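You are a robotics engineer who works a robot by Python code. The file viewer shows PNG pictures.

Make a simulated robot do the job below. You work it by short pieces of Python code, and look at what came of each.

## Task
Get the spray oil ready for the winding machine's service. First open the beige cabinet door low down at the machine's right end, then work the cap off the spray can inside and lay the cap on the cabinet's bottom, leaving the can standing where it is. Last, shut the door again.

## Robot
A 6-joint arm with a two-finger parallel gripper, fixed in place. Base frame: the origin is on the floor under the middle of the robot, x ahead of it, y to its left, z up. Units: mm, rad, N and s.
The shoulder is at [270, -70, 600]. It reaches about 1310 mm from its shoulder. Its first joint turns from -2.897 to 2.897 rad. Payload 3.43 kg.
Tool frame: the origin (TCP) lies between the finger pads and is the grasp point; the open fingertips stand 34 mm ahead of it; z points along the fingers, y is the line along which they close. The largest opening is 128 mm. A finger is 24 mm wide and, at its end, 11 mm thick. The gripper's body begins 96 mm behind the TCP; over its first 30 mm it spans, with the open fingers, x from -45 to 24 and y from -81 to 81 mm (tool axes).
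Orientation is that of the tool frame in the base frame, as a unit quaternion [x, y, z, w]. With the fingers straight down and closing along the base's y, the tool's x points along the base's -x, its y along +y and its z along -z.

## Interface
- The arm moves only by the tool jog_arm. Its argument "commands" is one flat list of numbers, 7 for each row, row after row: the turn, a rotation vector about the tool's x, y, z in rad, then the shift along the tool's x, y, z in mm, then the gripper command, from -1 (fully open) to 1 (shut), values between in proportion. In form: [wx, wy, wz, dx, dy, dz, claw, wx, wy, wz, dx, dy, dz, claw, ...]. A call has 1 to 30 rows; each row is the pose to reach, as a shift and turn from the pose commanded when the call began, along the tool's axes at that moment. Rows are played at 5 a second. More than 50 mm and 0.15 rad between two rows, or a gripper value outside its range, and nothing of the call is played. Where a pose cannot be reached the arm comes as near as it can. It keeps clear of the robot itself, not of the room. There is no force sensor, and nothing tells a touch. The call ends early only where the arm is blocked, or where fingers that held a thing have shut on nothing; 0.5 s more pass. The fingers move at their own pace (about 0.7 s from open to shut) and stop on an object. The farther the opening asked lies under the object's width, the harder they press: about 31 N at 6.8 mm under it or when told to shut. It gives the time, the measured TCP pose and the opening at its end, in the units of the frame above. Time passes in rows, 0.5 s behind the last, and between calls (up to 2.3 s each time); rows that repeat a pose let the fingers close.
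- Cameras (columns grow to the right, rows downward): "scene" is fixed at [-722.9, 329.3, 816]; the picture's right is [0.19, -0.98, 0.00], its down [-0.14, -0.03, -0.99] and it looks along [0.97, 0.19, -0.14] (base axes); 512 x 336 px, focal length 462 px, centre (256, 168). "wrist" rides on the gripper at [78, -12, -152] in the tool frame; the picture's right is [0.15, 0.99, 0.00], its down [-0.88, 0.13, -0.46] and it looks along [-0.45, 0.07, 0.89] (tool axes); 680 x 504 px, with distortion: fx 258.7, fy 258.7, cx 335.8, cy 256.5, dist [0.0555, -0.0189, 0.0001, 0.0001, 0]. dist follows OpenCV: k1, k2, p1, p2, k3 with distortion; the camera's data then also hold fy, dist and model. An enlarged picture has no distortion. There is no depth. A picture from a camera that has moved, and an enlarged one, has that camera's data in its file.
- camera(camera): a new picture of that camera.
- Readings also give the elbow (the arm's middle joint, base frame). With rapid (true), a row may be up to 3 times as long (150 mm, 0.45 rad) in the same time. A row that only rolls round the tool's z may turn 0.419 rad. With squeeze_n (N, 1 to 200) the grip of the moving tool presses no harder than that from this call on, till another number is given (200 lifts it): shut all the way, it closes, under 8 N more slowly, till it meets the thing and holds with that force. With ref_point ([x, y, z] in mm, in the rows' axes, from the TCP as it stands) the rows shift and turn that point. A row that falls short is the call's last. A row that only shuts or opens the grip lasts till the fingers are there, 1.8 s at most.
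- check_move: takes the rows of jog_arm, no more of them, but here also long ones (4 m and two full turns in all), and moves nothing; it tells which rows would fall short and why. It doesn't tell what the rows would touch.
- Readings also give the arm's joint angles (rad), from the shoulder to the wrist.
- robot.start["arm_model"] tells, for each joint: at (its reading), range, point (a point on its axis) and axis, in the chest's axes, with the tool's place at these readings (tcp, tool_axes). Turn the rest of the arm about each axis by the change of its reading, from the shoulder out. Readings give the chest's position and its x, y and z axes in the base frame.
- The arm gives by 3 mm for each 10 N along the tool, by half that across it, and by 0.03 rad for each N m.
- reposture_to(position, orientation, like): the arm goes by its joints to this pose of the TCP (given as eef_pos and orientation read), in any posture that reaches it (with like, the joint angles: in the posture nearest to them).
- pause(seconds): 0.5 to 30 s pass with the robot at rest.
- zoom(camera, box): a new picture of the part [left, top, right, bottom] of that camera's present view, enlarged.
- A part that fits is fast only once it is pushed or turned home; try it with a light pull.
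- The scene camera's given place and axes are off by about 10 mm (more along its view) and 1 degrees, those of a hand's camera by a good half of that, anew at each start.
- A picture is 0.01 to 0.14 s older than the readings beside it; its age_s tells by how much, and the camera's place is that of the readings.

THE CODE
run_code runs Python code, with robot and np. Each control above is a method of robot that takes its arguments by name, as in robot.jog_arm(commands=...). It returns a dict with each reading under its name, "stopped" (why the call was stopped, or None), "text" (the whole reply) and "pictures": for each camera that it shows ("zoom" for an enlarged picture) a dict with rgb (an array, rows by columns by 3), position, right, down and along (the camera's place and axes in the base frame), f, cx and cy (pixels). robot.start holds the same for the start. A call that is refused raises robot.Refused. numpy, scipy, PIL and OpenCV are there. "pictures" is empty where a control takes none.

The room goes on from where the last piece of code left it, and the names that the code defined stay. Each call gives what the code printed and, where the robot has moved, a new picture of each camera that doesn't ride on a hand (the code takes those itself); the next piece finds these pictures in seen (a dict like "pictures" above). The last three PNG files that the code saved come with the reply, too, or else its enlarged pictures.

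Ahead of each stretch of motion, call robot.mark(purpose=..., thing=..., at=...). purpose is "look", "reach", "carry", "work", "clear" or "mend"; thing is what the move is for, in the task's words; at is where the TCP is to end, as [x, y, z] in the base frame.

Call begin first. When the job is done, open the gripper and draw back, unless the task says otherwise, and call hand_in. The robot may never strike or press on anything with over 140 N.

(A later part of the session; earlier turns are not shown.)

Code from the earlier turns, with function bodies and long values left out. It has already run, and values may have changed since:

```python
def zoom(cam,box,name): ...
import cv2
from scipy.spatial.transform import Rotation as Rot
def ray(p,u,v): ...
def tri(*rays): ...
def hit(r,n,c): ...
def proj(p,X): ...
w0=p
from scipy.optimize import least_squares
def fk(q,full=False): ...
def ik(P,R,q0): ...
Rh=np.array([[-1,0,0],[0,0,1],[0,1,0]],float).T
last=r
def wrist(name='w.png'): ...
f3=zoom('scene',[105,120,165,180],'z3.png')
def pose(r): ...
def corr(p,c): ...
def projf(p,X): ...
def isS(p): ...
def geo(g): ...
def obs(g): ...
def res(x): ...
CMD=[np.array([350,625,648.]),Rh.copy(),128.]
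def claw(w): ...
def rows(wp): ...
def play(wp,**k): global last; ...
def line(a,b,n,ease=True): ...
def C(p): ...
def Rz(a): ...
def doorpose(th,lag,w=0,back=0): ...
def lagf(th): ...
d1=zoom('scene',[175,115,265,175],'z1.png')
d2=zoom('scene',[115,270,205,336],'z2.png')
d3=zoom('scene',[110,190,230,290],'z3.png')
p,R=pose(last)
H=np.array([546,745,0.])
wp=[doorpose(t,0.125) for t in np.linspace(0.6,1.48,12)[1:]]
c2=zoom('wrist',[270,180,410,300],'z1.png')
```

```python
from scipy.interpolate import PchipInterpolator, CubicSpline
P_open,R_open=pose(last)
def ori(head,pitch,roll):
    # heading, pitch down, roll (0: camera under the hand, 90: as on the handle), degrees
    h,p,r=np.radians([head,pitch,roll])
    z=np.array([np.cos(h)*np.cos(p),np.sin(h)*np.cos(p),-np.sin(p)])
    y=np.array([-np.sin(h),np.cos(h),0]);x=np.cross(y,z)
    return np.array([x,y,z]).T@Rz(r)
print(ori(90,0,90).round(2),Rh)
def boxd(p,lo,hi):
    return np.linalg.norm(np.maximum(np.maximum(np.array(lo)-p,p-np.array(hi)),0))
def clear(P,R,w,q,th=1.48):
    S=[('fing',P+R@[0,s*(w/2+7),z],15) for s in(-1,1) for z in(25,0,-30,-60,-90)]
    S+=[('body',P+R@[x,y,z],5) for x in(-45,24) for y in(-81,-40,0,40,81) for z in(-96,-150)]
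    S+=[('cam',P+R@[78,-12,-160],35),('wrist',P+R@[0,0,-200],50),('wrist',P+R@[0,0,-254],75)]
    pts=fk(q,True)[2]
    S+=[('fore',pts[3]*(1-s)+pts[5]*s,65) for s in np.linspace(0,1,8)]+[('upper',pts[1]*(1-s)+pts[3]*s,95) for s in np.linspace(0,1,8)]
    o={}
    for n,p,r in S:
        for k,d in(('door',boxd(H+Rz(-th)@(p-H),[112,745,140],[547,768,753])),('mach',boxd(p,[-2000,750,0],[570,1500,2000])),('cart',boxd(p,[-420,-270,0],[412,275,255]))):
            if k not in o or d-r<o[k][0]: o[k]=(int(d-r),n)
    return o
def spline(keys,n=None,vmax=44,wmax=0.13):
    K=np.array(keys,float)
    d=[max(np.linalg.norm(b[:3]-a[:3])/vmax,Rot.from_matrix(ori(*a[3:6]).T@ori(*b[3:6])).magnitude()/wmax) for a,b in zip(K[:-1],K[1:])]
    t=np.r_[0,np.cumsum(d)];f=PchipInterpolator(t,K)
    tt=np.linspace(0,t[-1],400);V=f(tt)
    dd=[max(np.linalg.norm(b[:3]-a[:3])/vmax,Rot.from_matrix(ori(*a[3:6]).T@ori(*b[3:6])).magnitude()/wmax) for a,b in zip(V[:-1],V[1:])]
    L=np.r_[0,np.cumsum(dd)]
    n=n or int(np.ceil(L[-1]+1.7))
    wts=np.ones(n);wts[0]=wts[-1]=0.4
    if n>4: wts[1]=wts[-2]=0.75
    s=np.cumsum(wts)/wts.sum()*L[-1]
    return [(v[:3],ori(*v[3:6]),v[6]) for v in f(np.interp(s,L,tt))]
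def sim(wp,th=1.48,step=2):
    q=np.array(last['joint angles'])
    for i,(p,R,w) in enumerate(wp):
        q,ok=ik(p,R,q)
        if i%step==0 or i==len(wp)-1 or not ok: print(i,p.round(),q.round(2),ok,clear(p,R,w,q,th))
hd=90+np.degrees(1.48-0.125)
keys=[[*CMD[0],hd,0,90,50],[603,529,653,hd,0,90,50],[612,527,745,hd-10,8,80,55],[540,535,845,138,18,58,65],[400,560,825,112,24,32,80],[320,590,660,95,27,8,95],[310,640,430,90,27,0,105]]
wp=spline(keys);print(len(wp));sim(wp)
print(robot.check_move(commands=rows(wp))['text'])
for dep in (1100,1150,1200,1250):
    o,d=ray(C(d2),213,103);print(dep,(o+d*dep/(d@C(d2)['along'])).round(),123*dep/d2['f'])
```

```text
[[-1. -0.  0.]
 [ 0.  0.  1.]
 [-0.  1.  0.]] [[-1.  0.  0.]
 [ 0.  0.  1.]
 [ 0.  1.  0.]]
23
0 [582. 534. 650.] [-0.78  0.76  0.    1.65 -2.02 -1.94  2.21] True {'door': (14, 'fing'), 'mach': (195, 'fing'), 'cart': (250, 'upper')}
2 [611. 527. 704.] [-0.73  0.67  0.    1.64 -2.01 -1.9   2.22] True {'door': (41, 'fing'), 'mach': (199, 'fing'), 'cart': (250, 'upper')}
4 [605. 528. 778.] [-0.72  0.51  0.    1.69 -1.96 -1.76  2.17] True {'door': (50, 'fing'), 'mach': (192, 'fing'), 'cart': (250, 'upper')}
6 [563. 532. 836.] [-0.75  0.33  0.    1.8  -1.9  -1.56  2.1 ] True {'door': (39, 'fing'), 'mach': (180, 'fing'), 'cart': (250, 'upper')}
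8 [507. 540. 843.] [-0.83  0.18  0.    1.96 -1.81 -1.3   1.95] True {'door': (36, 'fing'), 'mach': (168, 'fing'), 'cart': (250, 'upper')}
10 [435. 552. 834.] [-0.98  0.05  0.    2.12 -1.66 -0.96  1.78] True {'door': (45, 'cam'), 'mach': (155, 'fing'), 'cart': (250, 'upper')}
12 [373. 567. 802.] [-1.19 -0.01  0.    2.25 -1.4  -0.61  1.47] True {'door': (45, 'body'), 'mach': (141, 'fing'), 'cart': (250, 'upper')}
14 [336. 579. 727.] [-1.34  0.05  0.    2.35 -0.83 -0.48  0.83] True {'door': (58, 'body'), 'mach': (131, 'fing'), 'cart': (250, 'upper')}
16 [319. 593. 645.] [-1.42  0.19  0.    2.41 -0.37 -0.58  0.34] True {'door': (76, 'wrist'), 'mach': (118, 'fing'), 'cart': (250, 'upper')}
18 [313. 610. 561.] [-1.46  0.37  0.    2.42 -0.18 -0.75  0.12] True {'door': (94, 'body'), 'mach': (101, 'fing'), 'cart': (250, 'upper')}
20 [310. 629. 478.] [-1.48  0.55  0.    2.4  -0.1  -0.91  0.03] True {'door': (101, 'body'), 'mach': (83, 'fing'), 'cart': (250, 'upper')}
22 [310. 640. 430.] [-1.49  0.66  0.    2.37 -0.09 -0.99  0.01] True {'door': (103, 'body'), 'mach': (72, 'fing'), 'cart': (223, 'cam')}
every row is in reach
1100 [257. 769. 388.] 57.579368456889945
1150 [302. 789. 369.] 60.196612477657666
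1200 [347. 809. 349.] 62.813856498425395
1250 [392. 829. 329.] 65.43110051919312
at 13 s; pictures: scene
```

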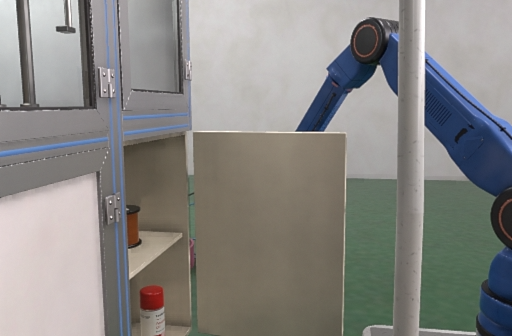

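```python
keys=[[*CMD[0],hd,0,90,50],[603,529,653,hd,0,90,50],[614,527,755,hd-10,8,80,55],[540,535,862,138,18,58,65],[395,560,840,112,24,32,80],[320,590,660,95,27,8,95],[335,645,410,88,27,0,105]]
wp=spline(keys);print(len(wp))
robot.mark(purpose='clear',thing='handle of the beige cabinet door',at=[603,529,653])
play([(CMD[0],CMD[1],50)])
robot.mark(purpose='reach',thing='cap of the spray can',at=[370,815,320])
play(wp)
w5=wrist()
```

```text
24
t 14.3 pos [566.  537.6 647.7] err [ 0.8 -1.  -1.8] rot [-0.002  0.     0.001] grip 49.9 q [-0.799, 0.744, 0.0, 1.682, -2.012, -1.923, 2.206]
t 19.5 pos [334.6 645.7 408.1] err [-0.4  0.7 -1.9] rot [ 0.002  0.    -0.003] grip 102.6 q [-1.456, 0.709, 0.0, 2.344, -0.084, -1.014, 0.007]
at 20 s; pictures: scene, w.png
```

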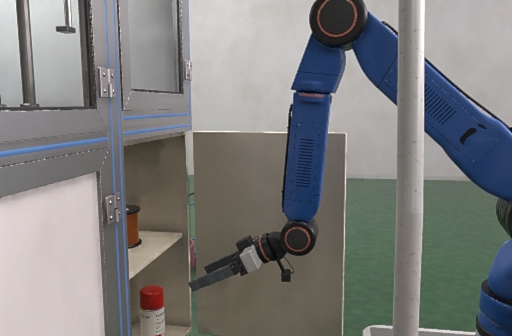

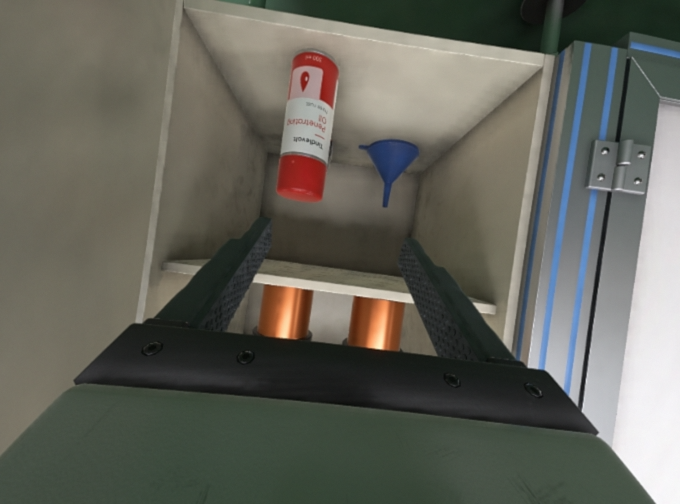

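```python
e1=zoom('wrist',[200,40,430,210],'z1.png');e2=zoom('wrist',[250,130,360,215],'z2.png');e3=zoom('scene',[112,280,196,336],'z3.png')
```

```text
at 20 s; pictures: z1.png, z2.png, z3.png
```

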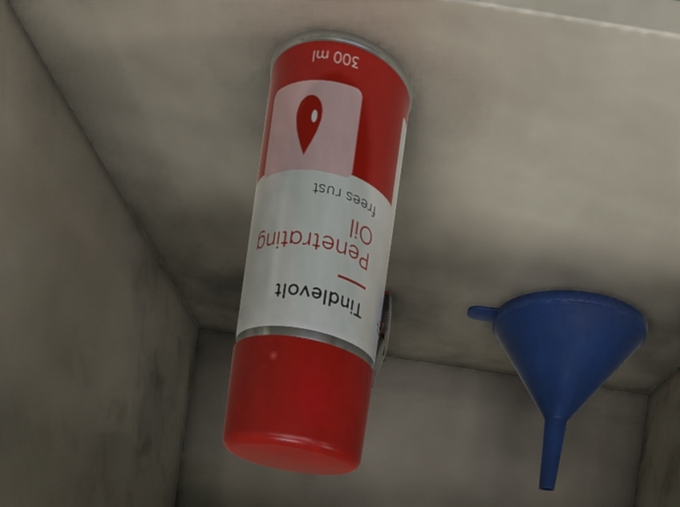

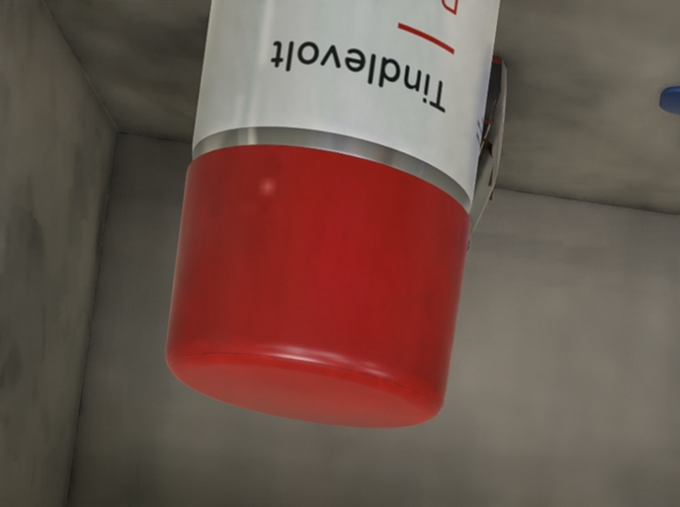

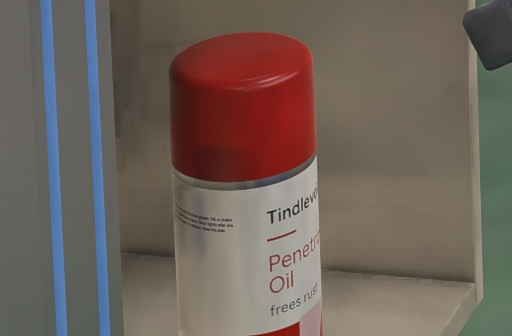

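```python
def mid(p,a,b):
    o,d1_=ray(C(p),*a);_,d2_=ray(C(p),*b);d=d1_+d2_;return o,d/np.linalg.norm(d)
def tang(p,uv,c):
    o,d=ray(C(p),*uv);d2_=d[:2]/np.linalg.norm(d[:2]);v=np.array(c)-o[:2];return abs(d2_[0]*v[1]-d2_[1]*v[0])
E=[(e2,(186,180)),(e2,(167,340)),(e2,(468,235)),(e2,(446,390)),(e3,(169.5,90)),(e3,(171,160)),(e3,(313.5,70)),(e3,(316,140))]
s=least_squares(lambda x:[tang(p,uv,x[:2])-x[2] for p,uv in E],[380,820,32]);print(s.x,s.fun.round(2))
CAN=s.x[:2];RC=s.x[2]
def oncyl(p,uv,c=None,r=None):
    c=CAN if c is None else c;r=r or RC
    o,d=ray(C(p),*uv);v=o[:2]-c;a=d[:2]@d[:2];b=2*v@d[:2];cc=v@v-r*r
    t=(-b-np.sqrt(b*b-4*a*cc))/(2*a);return (o+t*d).round(1)
print('cap bottom',oncyl(e2,(335,152)),oncyl(e3,(240,182)))
print('cap top',oncyl(e2,(305,365),r=RC-4),oncyl(e3,(240,82),r=RC-4), tri(ray(C(e2),303,392),ray(C(e3),241,56)))
print('can base',oncyl(e1,(343,32)))
for nm,uv in [('floor FR',(185,8)),('floor FL',(543,66)),('shelf R',(162,268)),('shelf L',(495,313))]:
    print(nm,hit(ray(C(w5),*uv),[0,1,0],768 if 'floor' in nm else 788))
print('floor corner',tri(ray(C(w5),185,8),ray(C(e3),474,284)),'shelf',tri(ray(C(w5),163,268),ray(C(d3),296,144)))
for nm,uv in [('back R',(199,328)),('back L',(650,393)),('funnel front',(575,291)),('funnel l',(648,325)),('funnel tab',(468,312)),('tin',(390,292))]:
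    print(nm,hit(ray(C(e1),*uv),[0,0,1],160))
```

```text
[391.51576166 829.14183304  31.83594608] [ 0.24 -0.46 -0.06 -0.15 -0.25  0.44  0.13  0.1 ]
cap bottom [387.6 797.5 286.7] [361.6 818.4 286.9]
cap top [388.3 801.5 330.3] [365.8 818.4 331.4] (array([392.1, 829.2, 331. ]), array([0.9, 0.9]))
can base [390.2 797.3 158.1]
floor FR [530.5 768.  162.1]
floor FL [131.3 768.  160.6]
shelf R [531.8 788.  446.4]
shelf L [129.9 788.  446.4]
floor corner (array([533.1, 772. , 158.5]), array([0.3, 0.3])) shelf (array([534.2, 791.1, 449.1]), array([2.7, 2.7]))
back R [ 533.5 1160.1  160. ]
back L [ 131.1 1152.8  160. ]
funnel front [242.1 986.5 160. ]
funnel l [ 180.3 1020.2  160. ]
funnel tab [ 307.6 1044.1  160. ]
tin [ 366.  1030.7  160. ]
at 20 s; pictures: none, as the robot has not moved
```

```python
Rg=ori(84,22,0);GC=np.array([*CAN,312.]);Pc=GC-Rg[:,2]*12
keys=[[*CMD[0],88,27,0,100],[*(Pc-Rg[:,2]*75),84.5,23,0,100],[*Pc,84,22,0,100]]
wp=spline(keys,vmax=32);sim(wp)
robot.mark(purpose='reach',thing='cap of the spray can',at=[float(v) for v in Pc])
play(wp)
w6=wrist();g1=zoom('wrist',[210,130,460,320],'z1.png');g2=zoom('scene',[112,264,220,336],'z2.png')
```

```text
0 [341. 653. 404.] [-1.45  0.72  0.    2.33 -0.08 -1.02  0.01] True {'door': (80, 'body'), 'mach': (57, 'fing'), 'cart': (214, 'cam')}
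2 [363. 689. 378.] [-1.43  0.8   0.    2.24 -0.08 -1.04  0.01] True {'door': (65, 'body'), 'mach': (19, 'fing'), 'cart': (219, 'wrist')}
4 [380. 736. 351.] [-1.42  0.88  0.    2.12 -0.06 -1.03  0.01] True {'door': (55, 'body'), 'mach': (-15, 'fing'), 'cart': (226, 'wrist')}
6 [389. 787. 328.] [-1.42  0.96  0.    1.99 -0.05 -0.99  0.01] True {'door': (52, 'body'), 'mach': (-15, 'fing'), 'cart': (250, 'wrist')}
8 [390. 818. 316.] [-1.43  0.99  0.    1.91 -0.05 -0.95  0.01] True {'door': (53, 'body'), 'mach': (-15, 'fing'), 'cart': (250, 'upper')}
t 21.7 pos [390.1 816.7 312.5] err [-0.3 -1.4 -4. ] rot [-0.001 -0.004  0.001] grip 99.8 q [-1.426, 0.995, 0.0, 1.911, -0.045, -0.953, 0.007]
at 22 s; pictures: scene, w.png, z1.png, z2.png
```

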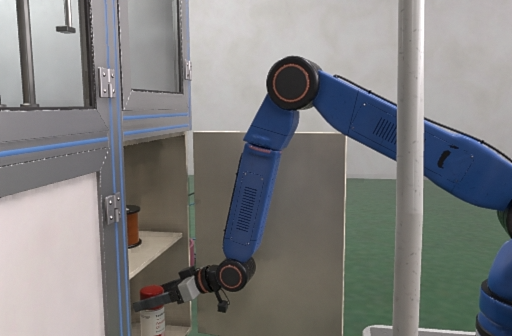

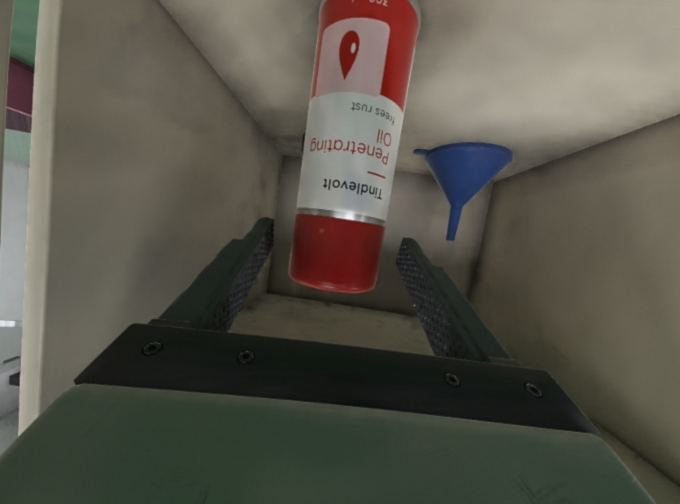

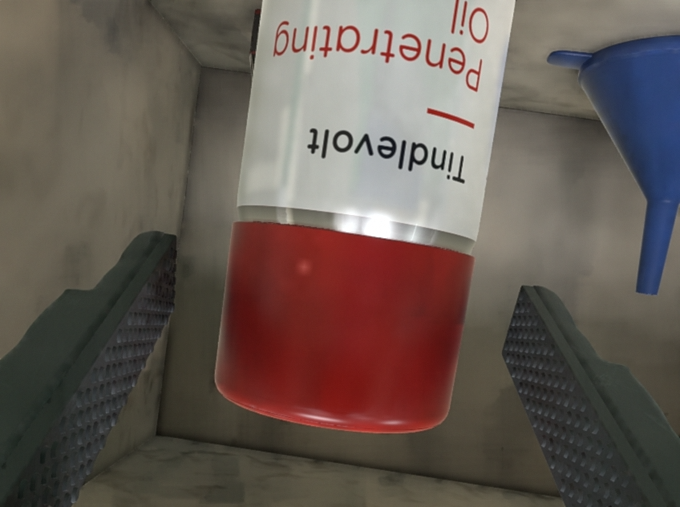

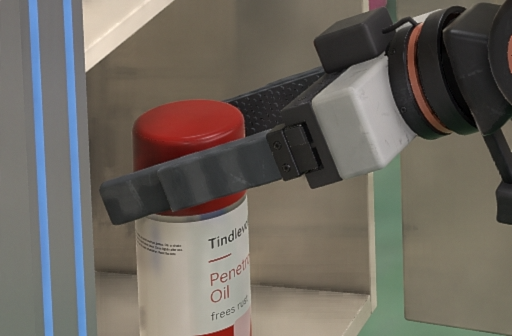

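```python
E2=E+[(g1,(231,235)),(g1,(216,370)),(g1,(471,268)),(g1,(452,400))]
s=least_squares(lambda x:[tang(p,uv,x[:2])-x[2] for p,uv in E2[4:]],[380,820,32]);print(s.x,s.fun.round(2))
CAN=s.x[:2];RC=s.x[2]
p,R=pose(last);print('in tool',R.T@(np.r_[CAN,308]-p),oncyl(g1,(350,233)),oncyl(g1,(330,429),r=RC-4))
dy=(R.T@(np.r_[CAN,308]-p))[1]
Pc=CMD[0]+[0,1,3.5]+Rg[:,1]*dy
robot.mark(purpose='reach',thing='cap of the spray can: grip it',at=[float(v) for v in Pc])
play([(Pc,Rg,80),(Pc,Rg,68),(Pc,Rg,55),(Pc,Rg,0)])
g3=zoom('wrist',[150,0,550,300],'z1.png');g4=zoom('scene',[112,264,220,336],'z2.png')
```

```text
[392.19527294 829.4824833   31.71963236] [-0.15  0.55  0.3   0.27  0.11 -0.62 -0.54  0.08]
in tool [-0.67975054 -0.74958489 13.67509085] [392.1 797.8 285.5] [390.3 801.8 330. ]
t 23.0 pos [392.  818.1 317.9] err [ 0.9 -0.9 -2.1] rot [-0.001  0.     0.001] grip 64.6 q [-1.424, 0.99, 0.0, 1.909, -0.051, -0.944, 0.014]
at 23 s; pictures: scene, z1.png, z2.png
```

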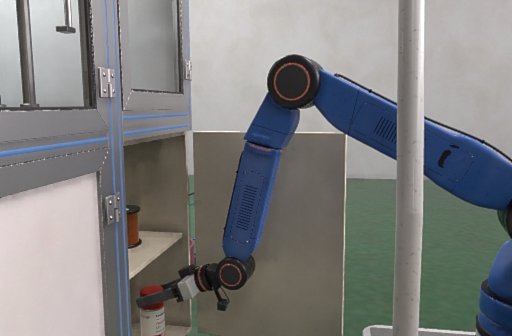

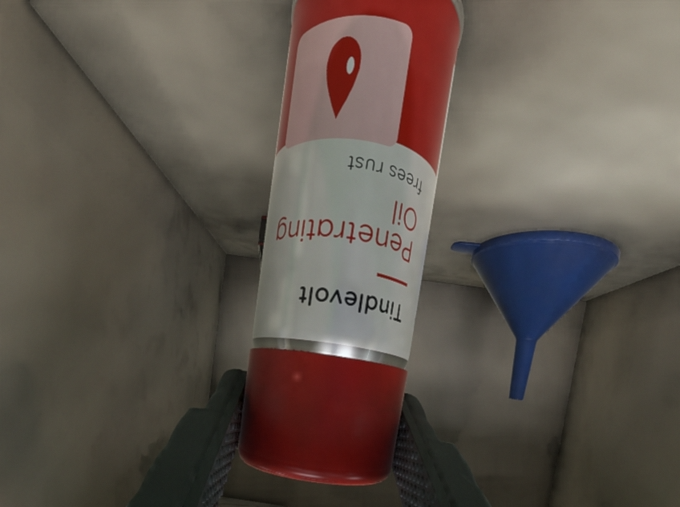

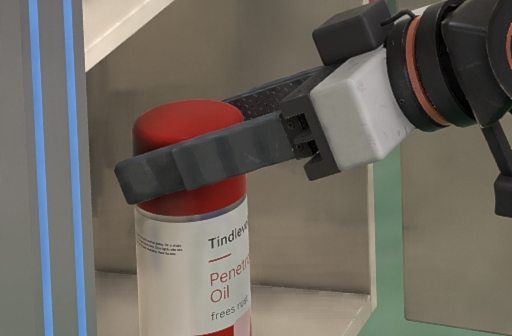

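```python
AXR=np.array([np.cos(np.radians(84)),np.sin(np.radians(84)),0]);PIV=np.r_[CAN,288.]
def rock(a,dz=0,tw=0,piv=None,d=(0,0,0)):
    piv=PIV if piv is None else piv
    Q=Rot.from_rotvec(AXR*a).as_matrix()@Rz(tw)
    return (piv+Q@(Pc-piv)+[0,0,dz]+np.array(d),Q@Rg,0)
def look():
    return zoom('wrist',[150,0,550,300],'z1.png'),zoom('scene',[112,264,220,336],'z2.png'),zoom('wrist',[280,180,400,260],'z3.png')
robot.mark(purpose='work',thing='cap of the spray can: rock it loose and work it off',at=[float(v) for v in Pc+[0,0,45]])
play([rock(a) for a in (0.025,0.05,0.075,0.09)])
h=look()
```

```text
t 24.1 pos [394.3 816.4 318.3] err [ 0.3 -2.3 -1.6] rot [-0.002 -0.02  -0.002] grip 64.6 q [-1.41, 0.988, 0.0, 1.913, -0.093, -0.951, 0.098]
at 24 s; pictures: scene, z1.png, z2.png, z3.png
```

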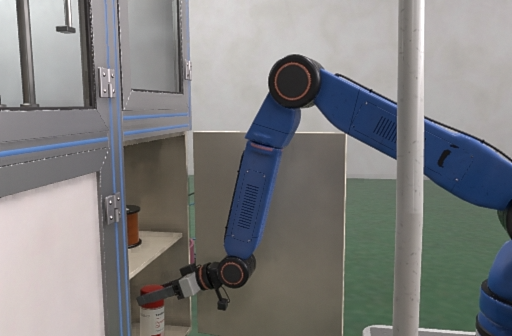

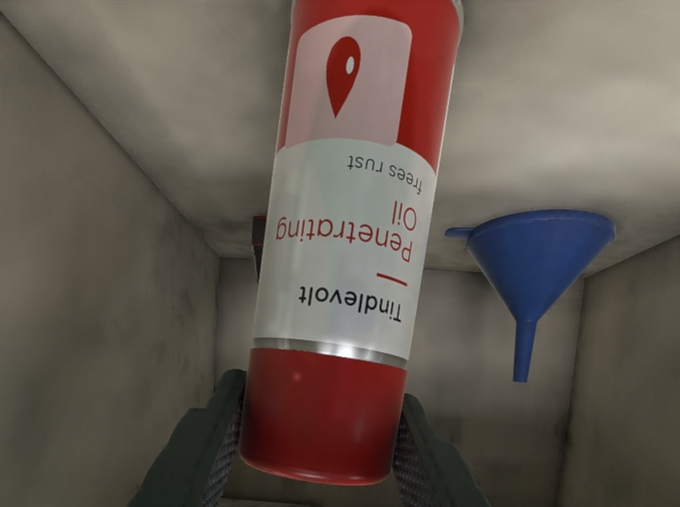

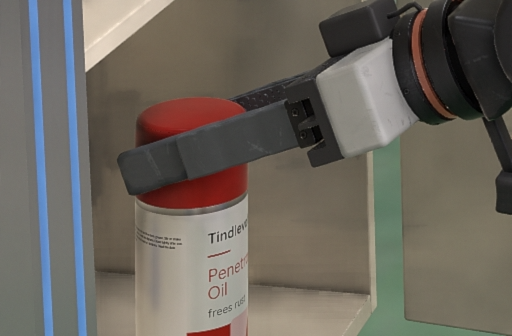

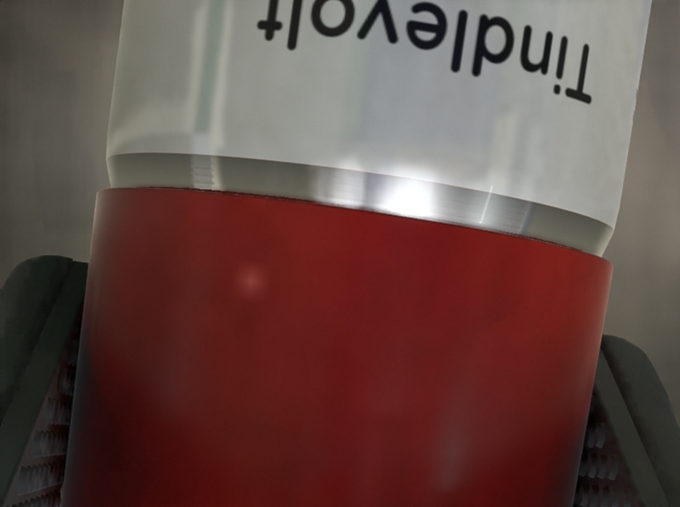

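```python
def shift(a,b,box):
    l,t,r_,bt=box
    A=cv2.cvtColor(a['rgb'],cv2.COLOR_RGB2GRAY).astype(np.float32);B=cv2.cvtColor(b['rgb'],cv2.COLOR_RGB2GRAY).astype(np.float32)
    m=cv2.matchTemplate(B,A[t:bt,l:r_],cv2.TM_CCOEFF_NORMED);_,v,_,(x,y)=cv2.minMaxLoc(m)
    f=lambda a,b,c:0.5*(a-c)/(a-2*b+c)
    try: return round(float(x+f(*m[y,x-1:x+2])-l),2),round(float(y+f(*m[y-1:y+2,x])-t),2),round(v,2)
    except Exception: return x-l,y-t,v
def rel(h): print('label',shift(g3,h[0],(292,280,406,326)),'drop',shift(g3,h[0],(315,28,375,125)),'cap',shift(g3,h[0],(240,440,392,492)),'scene',shift(g4,h[1],(204,222,246,310)))
rel(h)
play([rock(a) for a in (0.06,0.02,-0.02,-0.06,-0.09)])
h=look();rel(h)
```

```text
label (-0.12, -0.04, 0.99) drop (-0.41, -0.19, 0.99) cap (0.16, 0.0, 0.98) scene (-0.79, -3.92, 0.53)
t 25.5 pos [388.5 818.6 318.5] err [ 0.3 -0.7 -1.4] rot [-0.003  0.005 -0.002] grip 64.6 q [-1.442, 0.984, 0.0, 1.913, 0.01, -0.944, -0.094]
label (-0.0, 0.02, 0.99) drop (0.08, -0.02, 1.0) cap (-0.22, -0.03, 0.97) scene (1.93, -3.29, 0.47)
at 25 s; pictures: scene, z1.png, z2.png, z3.png
```

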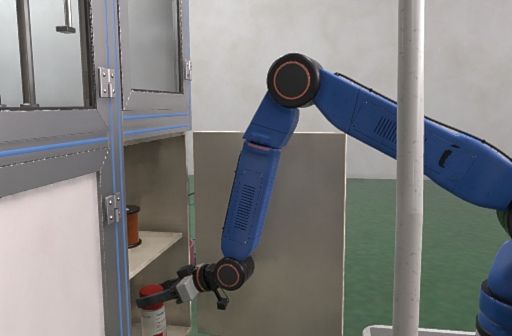

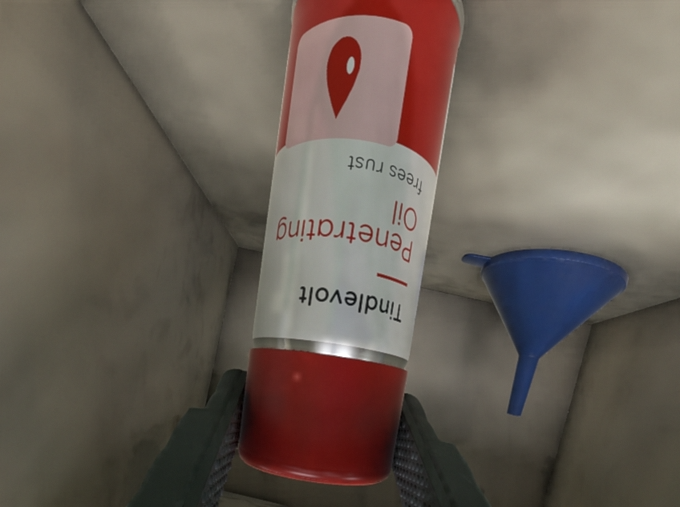

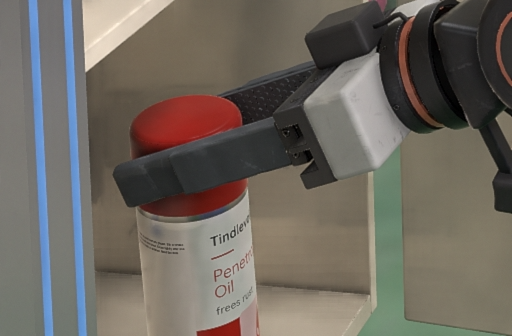

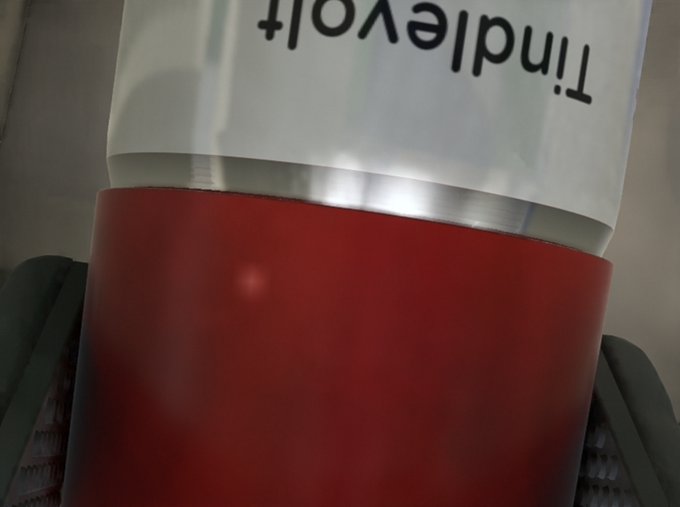

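```python
play([rock(-0.06),rock(-0.025),rock(0,1),rock(0,4),rock(0,6)])
h=look();rel(h)
```

```text
t 27.1 pos [391.5 818.2 325.3] err [ 0.4 -0.8 -0.7] rot [-0.001  0.     0.001] grip 64.6 q [-1.426, 0.976, 0.0, 1.915, -0.045, -0.941, 0.012]
label (-0.03, 0.01, 1.0) drop (-0.05, -0.08, 1.0) cap (0.06, -0.02, 0.99) scene (-1.65, -12.66, 0.8)
at 27 s; pictures: scene, z1.png, z2.png, z3.png
```

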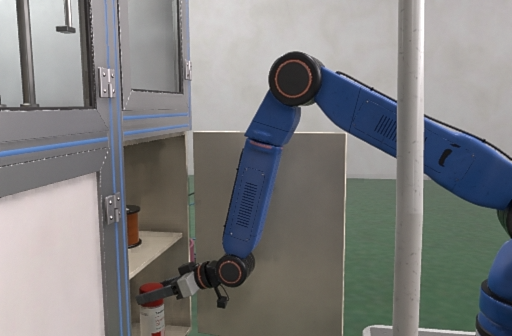

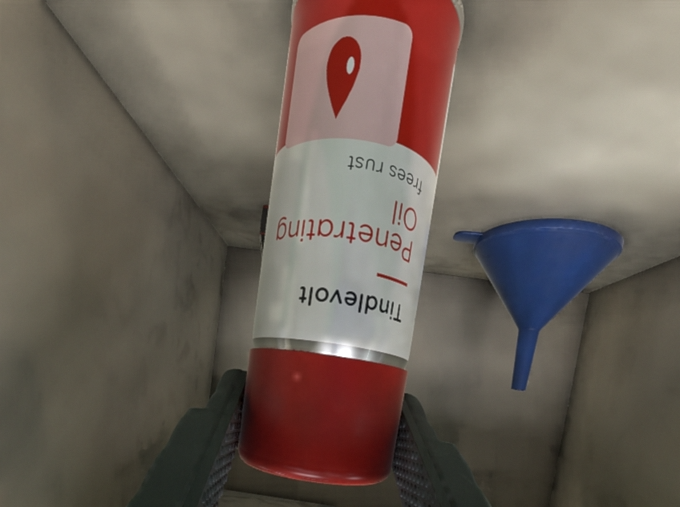

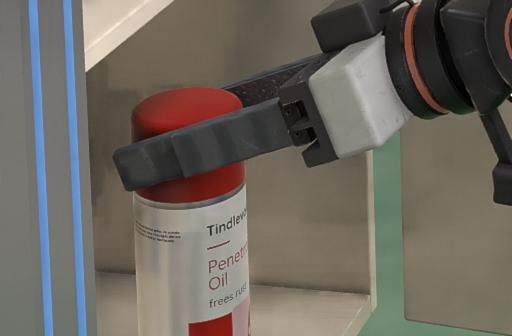

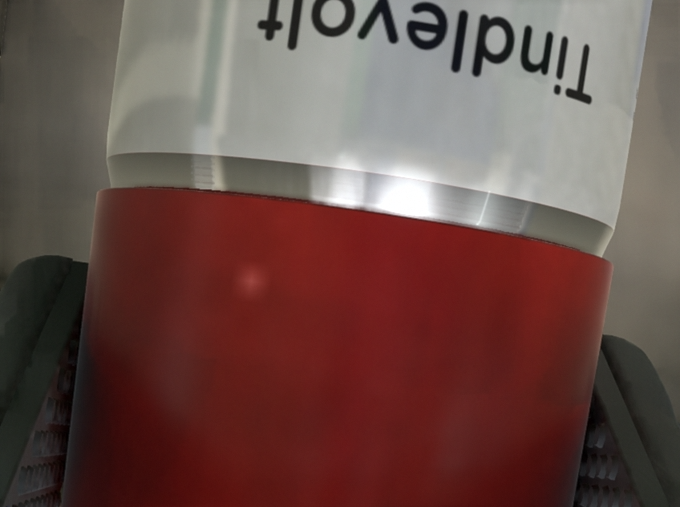

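```python
play([rock(0,2),rock(0,-1.5),rock(0,-4),rock(0.03,-4),rock(0.06,-4),rock(0.09,-4),rock(0.12,-4)])
h=look();rel(h)
```

```text
t 28.9 pos [394.7 817.9 319.9] err [-0.2 -0.7  4.1] rot [ 0.005 -0.009 -0.002] grip 64.6 q [-1.405, 0.99, 0.0, 1.909, -0.119, -0.956, 0.15]
label (-6.64, -8.15, 0.57) drop (-31.45, -10.0, 0.91) cap (0.23, 0.06, 0.96) scene (-1.16, -0.15, 0.94)
at 29 s; pictures: scene, z1.png, z2.png, z3.png
```

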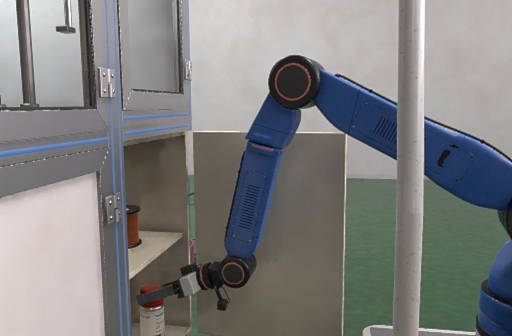

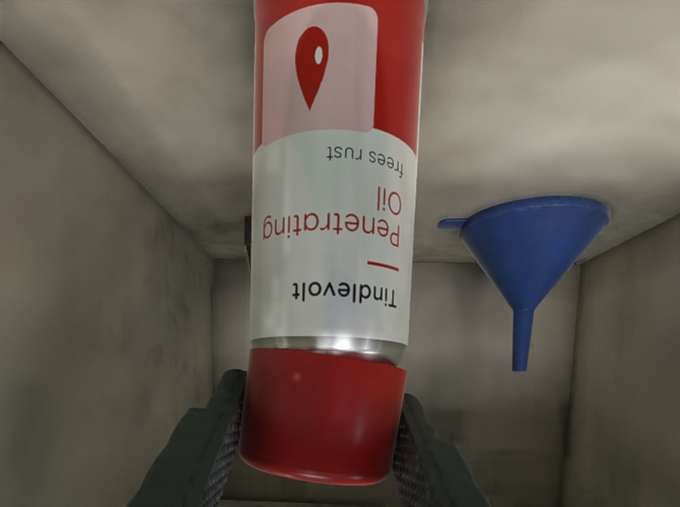

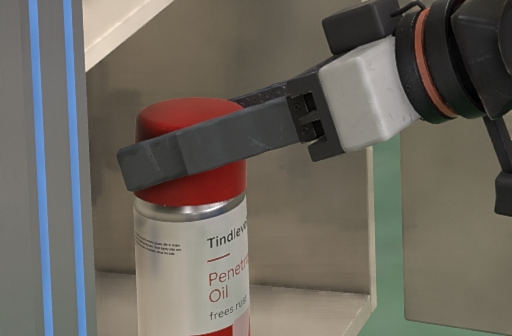

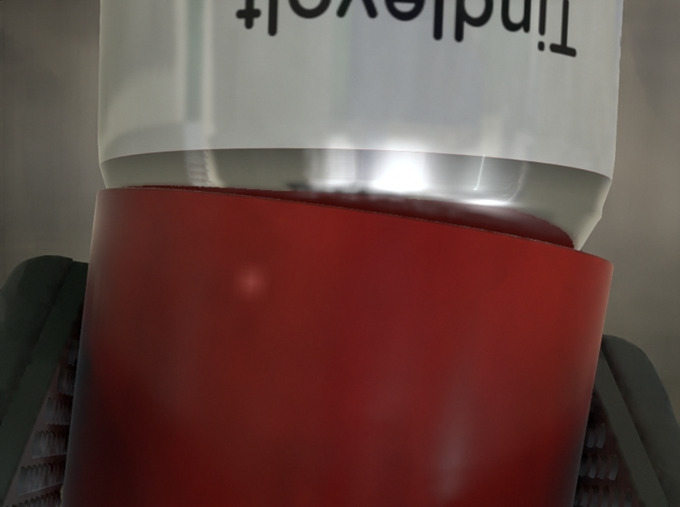

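```python
play([rock(0.12,-1),rock(0.115,3),rock(0.10,8),rock(0.07,15)])
h=look();rel(h)
```

```text
t 30.1 pos [393.3 821.3 333.8] err [-0.   2.5 -1.1] rot [-0.001  0.003 -0.001] grip 64.6 q [-1.412, 0.962, 0.0, 1.916, -0.096, -0.927, 0.105]
label (1.84, -55.95, 0.7) drop (223.64, 359.91, 0.65) cap (0.28, -0.07, 0.94) scene (-1.42, 0.24, 0.76)
at 30 s; pictures: scene, z1.png, z2.png, z3.png
```

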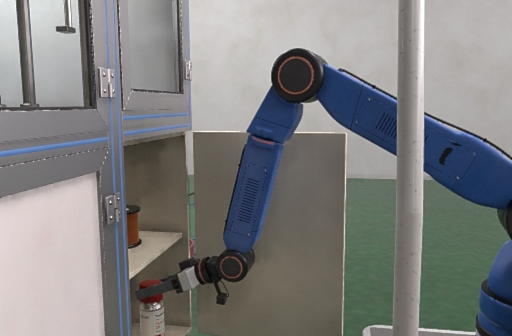

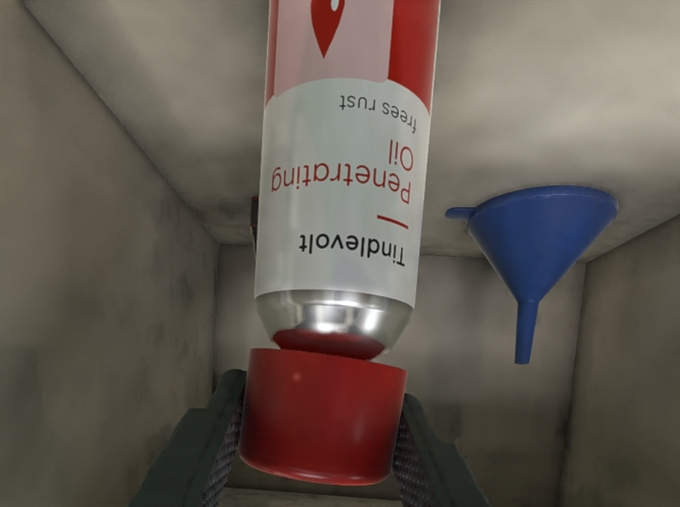

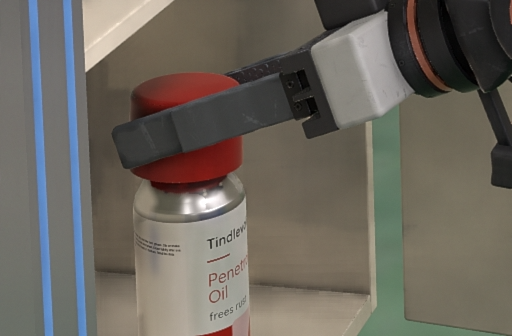

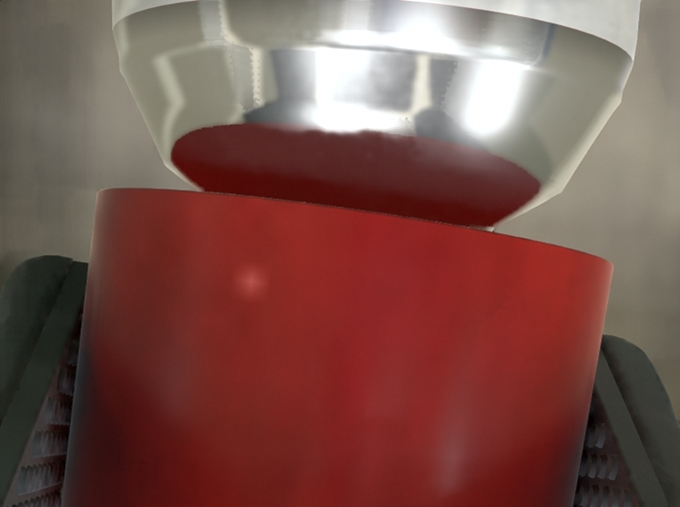

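```python
PL=np.array([257,826,190.5])
robot.mark(purpose='carry',thing="cap of the spray can, to the cabinet's bottom",at=[float(v) for v in PL])
wp=[rock(0.03,26),rock(0.0,42)]
keys=[[*(Pc+[0,0,42]),84,22,0,0],[*(Pc+[-2,0,60]),84,22,0,0],[*(Pc+[-60,0,66]),86,22,0,0],[272,822,345,89,22,0,0],[258,825,270,90,22,0,0],[257,826,204,90,22,0,0]]
wp+=spline(keys,vmax=30);sim(wp,step=1)
play(wp)
w7=wrist();k1=zoom('wrist',[210,130,460,320],'z1.png')
```

```text
0 [392. 819. 346.] [-1.42  0.94  0.    1.93 -0.07 -0.92  0.05] True {'door': (49, 'body'), 'mach': (-15, 'fing'), 'cart': (250, 'upper')}
1 [391. 819. 362.] [-1.43  0.92  0.    1.94 -0.05 -0.9   0.01] True {'door': (52, 'body'), 'mach': (-15, 'fing'), 'cart': (250, 'upper')}
2 [390. 819. 373.] [-1.43  0.9   0.    1.94 -0.05 -0.89  0.01] True {'door': (53, 'body'), 'mach': (-15, 'fing'), 'cart': (250, 'upper')}
3 [375. 819. 384.] [-1.45  0.88  0.    1.95 -0.03 -0.88  0.01] True {'door': (68, 'body'), 'mach': (-15, 'fing'), 'cart': (250, 'upper')}
4 [347. 819. 386.] [-1.48  0.88  0.    1.96 -0.01 -0.88  0.  ] True {'door': (94, 'body'), 'mach': (-15, 'fing'), 'cart': (250, 'upper')}
5 [318. 819. 384.] [-1.52  0.88  0.    1.97  0.01 -0.89 -0.  ] True {'door': (120, 'body'), 'mach': (-15, 'fing'), 'cart': (250, 'upper')}
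6 [293. 820. 370.] [-1.55  0.9   0.    1.96  0.02 -0.91 -0.01] True {'door': (129, 'upper'), 'mach': (-15, 'fing'), 'cart': (250, 'upper')}
7 [274. 822. 349.] [-1.57  0.94  0.    1.95  0.03 -0.93 -0.01] True {'door': (131, 'upper'), 'mach': (-15, 'fing'), 'cart': (250, 'upper')}
8 [265. 823. 322.] [-1.58  0.98  0.    1.93  0.02 -0.95 -0.01] True {'door': (129, 'upper'), 'mach': (-15, 'fing'), 'cart': (250, 'upper')}
9 [260. 824. 294.] [-1.59  1.03  0.    1.9   0.02 -0.98 -0.  ] True {'door': (127, 'upper'), 'mach': (-15, 'fing'), 'cart': (250, 'upper')}
10 [258. 825. 265.] [-1.59  1.08  0.    1.88  0.02 -1.   -0.  ] True {'door': (125, 'upper'), 'mach': (-15, 'fing'), 'cart': (250, 'upper')}
11 [257. 826. 237.] [-1.59  1.13  0.    1.85  0.02 -1.02 -0.  ] True {'door': (125, 'upper'), 'mach': (-15, 'fing'), 'cart': (249, 'wrist')}
12 [257. 826. 215.] [-1.59  1.16  0.    1.83  0.02 -1.04 -0.  ] True {'door': (126, 'upper'), 'mach': (-15, 'fing'), 'cart': (245, 'wrist')}
13 [257. 826. 204.] [-1.59  1.18  0.    1.82  0.02 -1.04 -0.  ] True {'door': (126, 'upper'), 'mach': (-15, 'fing'), 'cart': (243, 'wrist')}
t 33.2 pos [257.2 825.5 206.3] err [ 0.2 -0.5  2.3] rot [ 0.002  0.003 -0.005] grip 64.6 q [-1.592, 1.178, 0.0, 1.813, 0.024, -1.042, 0.0]
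at 33 s; pictures: scene, w.png, z1.png
```

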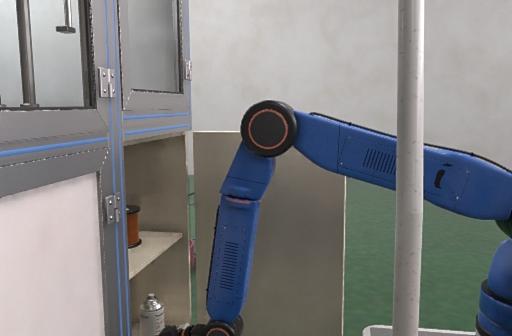

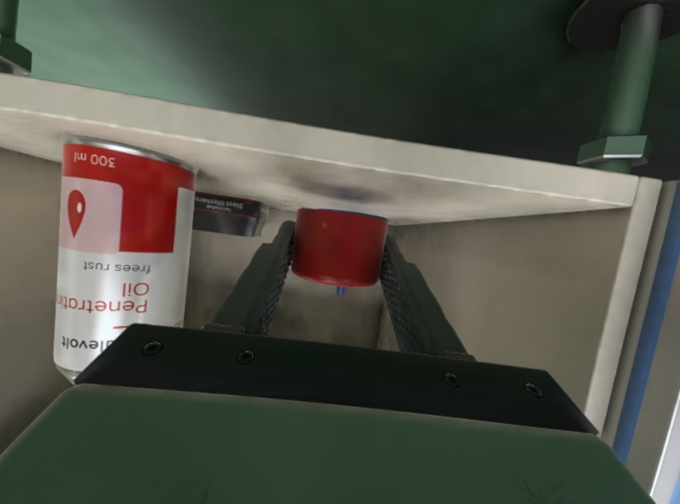

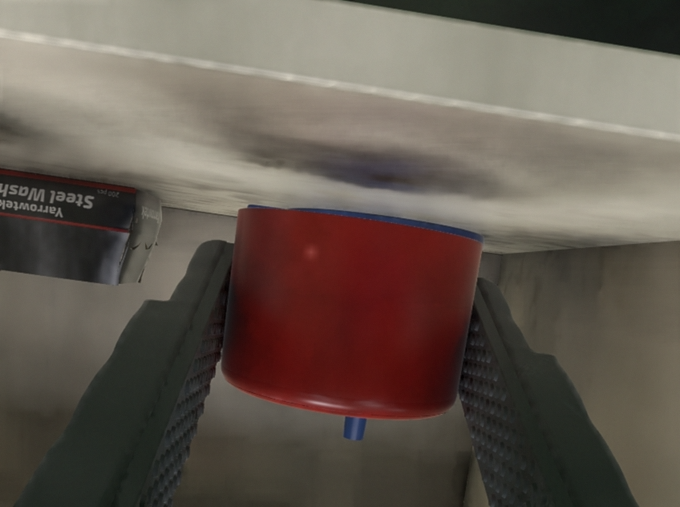

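```python
p,R=pose(last);cc=(p+R[:,2]*12.3)[:2]
print('edge',hit(ray(C(k1),350,88),[0,1,0],770),'cap rim',oncyl(k1,(360,218),c=cc),'can base',oncyl(w7,(130,144)))
play([(np.array([257,826,z]),CMD[1],0) for z in (197,192,188.5)])
k2=zoom('wrist',[210,130,460,320],'z1.png')
```

```text
edge [265.5 770.  158.4] cap rim [258.6 805.2 175.9] can base [374.  803.5 157.5]
t 34.3 pos [257.  827.2 192.1] err [0.  1.2 3.6] rot [-0.     0.004 -0.003] grip 64.6 q [-1.592, 1.203, 0.0, 1.796, 0.024, -1.047, 0.0]
at 34 s; pictures: scene, z1.png
```

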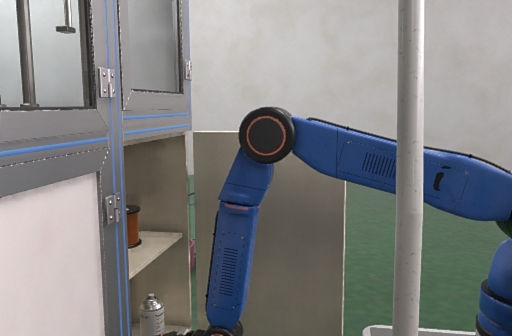

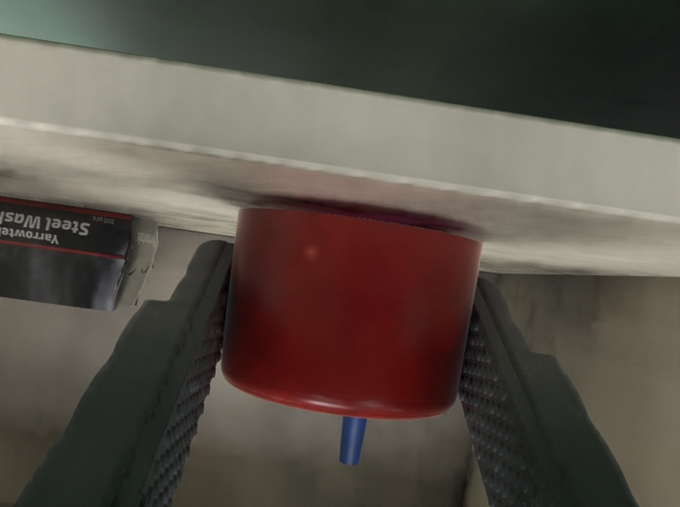

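```python
Rp=CMD[1].copy();Pp=np.array([257,826,185.3])
play([(Pp,Rp,0),(Pp,Rp,0),(Pp,Rp,90)])
k3=zoom('wrist',[210,130,460,320],'z1.png')
robot.mark(purpose='clear',thing="cap lying on the cabinet's bottom",at=[275,680,330])
keys=[[*Pp,90,22,0,90],[257,765,225,90,22,0,90],[275,680,330,90,25,0,85]]
wp=spline(keys,vmax=38);play(wp)
w8=wrist();k4=zoom('scene',[112,264,220,336],'z2.png')
print(shift(g4,k4,(204,222,246,310)))
```

```text
t 35.3 pos [256.9 827.1 186.8] err [-0.1  1.1  1.5] rot [-0.003  0.005 -0.005] grip 89.7 q [-1.592, 1.21, 0.0, 1.794, 0.024, -1.049, 0.002]
t 37.3 pos [272.4 681.1 328.4] err [-2.6  1.1 -1.6] rot [ 0.002 -0.     0.003] grip 86.5 q [-1.566, 0.892, 0.0, 2.243, -0.007, -1.131, -0.002]
(-1.42, 0.24, 0.68)
at 37 s; pictures: scene, z1.png, w.png, z2.png
```

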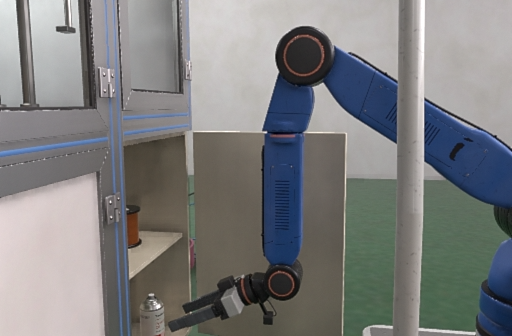

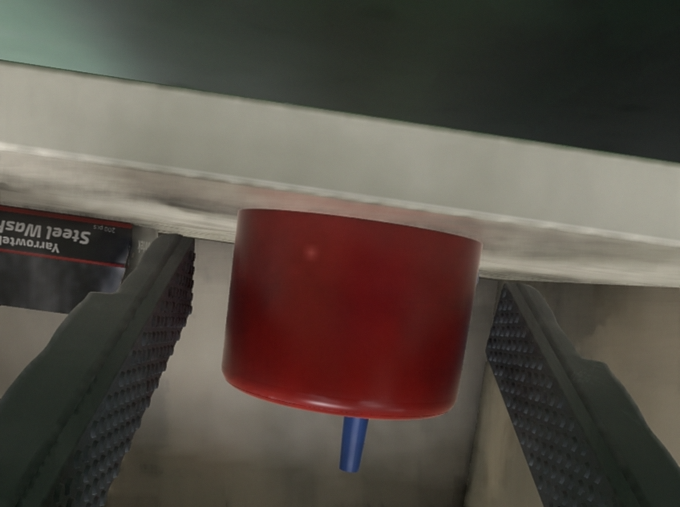

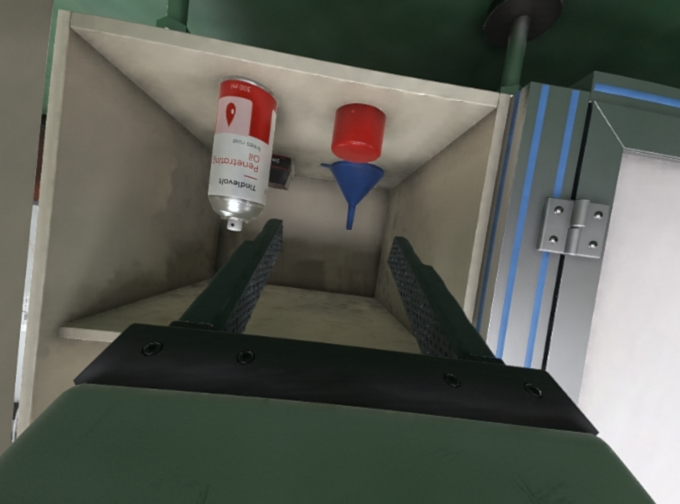

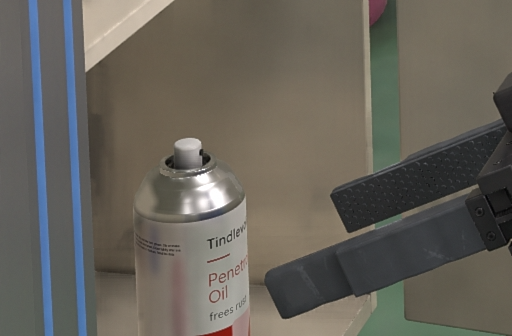

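```python
Pd,Rd,_=doorpose(1.48,0.125)
keys=[[*CMD[0],90,25,0,85],[298,615,500,92,27,2,75],[320,590,660,95,27,8,65],[395,560,840,112,24,32,55],[540,535,862,138,18,58,50],[614,527,755,hd-10,8,80,50],[606,529.5,651,hd,0,90,50]]
wp=spline(keys);sim(wp,step=3)
robot.mark(purpose='reach',thing='upper handle of the beige cabinet door',at=[float(v) for v in Pd])
play(wp)
m1=zoom('wrist',[250,160,430,310],'z1.png')
for X in ([306.4,726.3,670.6],[306.4,726.3,637.4],[384.8,727,670.6],[384.8,727,637.4]):
    print(projf(C(m1),H+Rz(1.48)@(np.array(X)-H)).round(),projf(C(c2),H+Rz(1.48)@(np.array(X)-H)).round())
```

```text
0 [277. 672. 345.] [-1.56  0.86  0.    2.27 -0.02 -1.12  0.  ] True {'door': (138, 'upper'), 'mach': (39, 'fing'), 'cart': (184, 'wrist')}
3 [292. 628. 453.] [-1.51  0.61  0.    2.4  -0.09 -0.97  0.03] True {'door': (118, 'body'), 'mach': (84, 'fing'), 'cart': (231, 'cam')}
6 [307. 602. 578.] [-1.46  0.32  0.    2.43 -0.22 -0.72  0.17] True {'door': (93, 'wrist'), 'mach': (110, 'fing'), 'cart': (250, 'upper')}
9 [330. 584. 704.] [-1.37  0.09  0.    2.37 -0.65 -0.48  0.64] True {'door': (67, 'body'), 'mach': (128, 'fing'), 'cart': (250, 'upper')}
12 [376. 566. 822.] [-1.17 -0.03  0.    2.22 -1.48 -0.64  1.57] True {'door': (59, 'body'), 'mach': (144, 'fing'), 'cart': (250, 'upper')}
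15 [478. 544. 857.] [-0.88  0.11  0.    2.01 -1.78 -1.18  1.92] True {'door': (60, 'fing'), 'mach': (165, 'fing'), 'cart': (250, 'upper')}
18 [570. 532. 847.] [-0.74  0.34  0.    1.76 -1.91 -1.6   2.14] True {'door': (54, 'fing'), 'mach': (182, 'fing'), 'cart': (250, 'upper')}
21 [614. 527. 743.] [-0.72  0.61  0.    1.65 -1.99 -1.86  2.22] True {'door': (46, 'fing'), 'mach': (197, 'fing'), 'cart': (250, 'upper')}
24 [606. 530. 651.] [-0.75  0.78  0.    1.61 -2.04 -1.97  2.23] True {'door': (39, 'fing'), 'mach': (200, 'fing'), 'cart': (250, 'upper')}
t 42.8 pos [606.8 528.7 649.7] err [ 0.8 -0.8 -1.3] rot [-0.003  0.003  0.   ] grip 49.4 q [-0.752, 0.771, 0.0, 1.623, -2.037, -1.967, 2.225]
[439.  98.] [501. 112.]
[301.  76.] [293.  80.]
[379. 358.] [405. 480.]
[264. 342.] [237. 458.]
at 43 s; pictures: scene, z1.png
```

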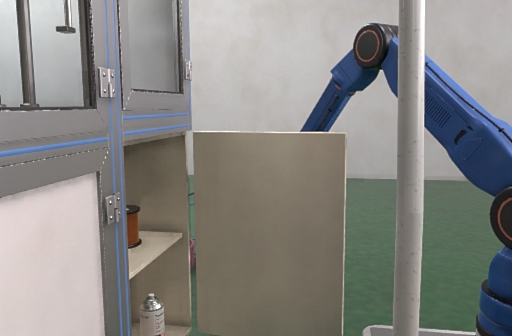

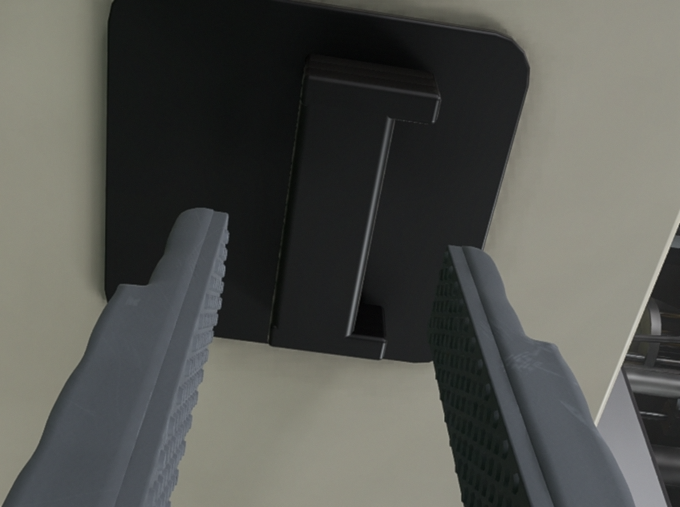

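```python
H=np.array([546,744,0.])
Pd,Rd,_=doorpose(1.48,0.12)
play(line(CMD,(Pd,Rd,42),3)+[(Pd,Rd,0)])
robot.mark(purpose='work',thing='beige cabinet door: swing it shut',at=[float(v) for v in doorpose(0,0.12)[0]])
ths=[1.45,1.39]+list(np.linspace(1.30,0.22,13))+[0.14,0.08,0.04,0.015,0.0,-0.008]
play([doorpose(t,0.12) for t in ths])
n1=zoom('scene',[105,115,225,215],'z1.png');n2=zoom('scene',[105,120,165,180],'z2.png');w9=wrist()
print(shift(f3,n2,(170,110,260,200)),shift(f3,n2,(395,198,500,250)))
```

```text
t 44.7 pos [564.3 535.4 648.9] err [ 0.1 -2.4 -0.6] rot [ 0.    -0.005 -0.001] grip 24.0 q [-0.798, 0.74, 0.0, 1.688, -2.018, -1.923, 2.201]
t 49.2 pos [340.7 707.2 650.5] err [-1.3 -1.6  1. ] rot [-0.006  0.     0.009] grip 24.0 q [-1.494, 0.48, 0.0, 2.276, 0.047, -1.182, 1.552]
(-0.02, 0.01, 1.0) (-0.01, 0.02, 1.0)
at 49 s; pictures: scene, z1.png, z2.png, w.png
```

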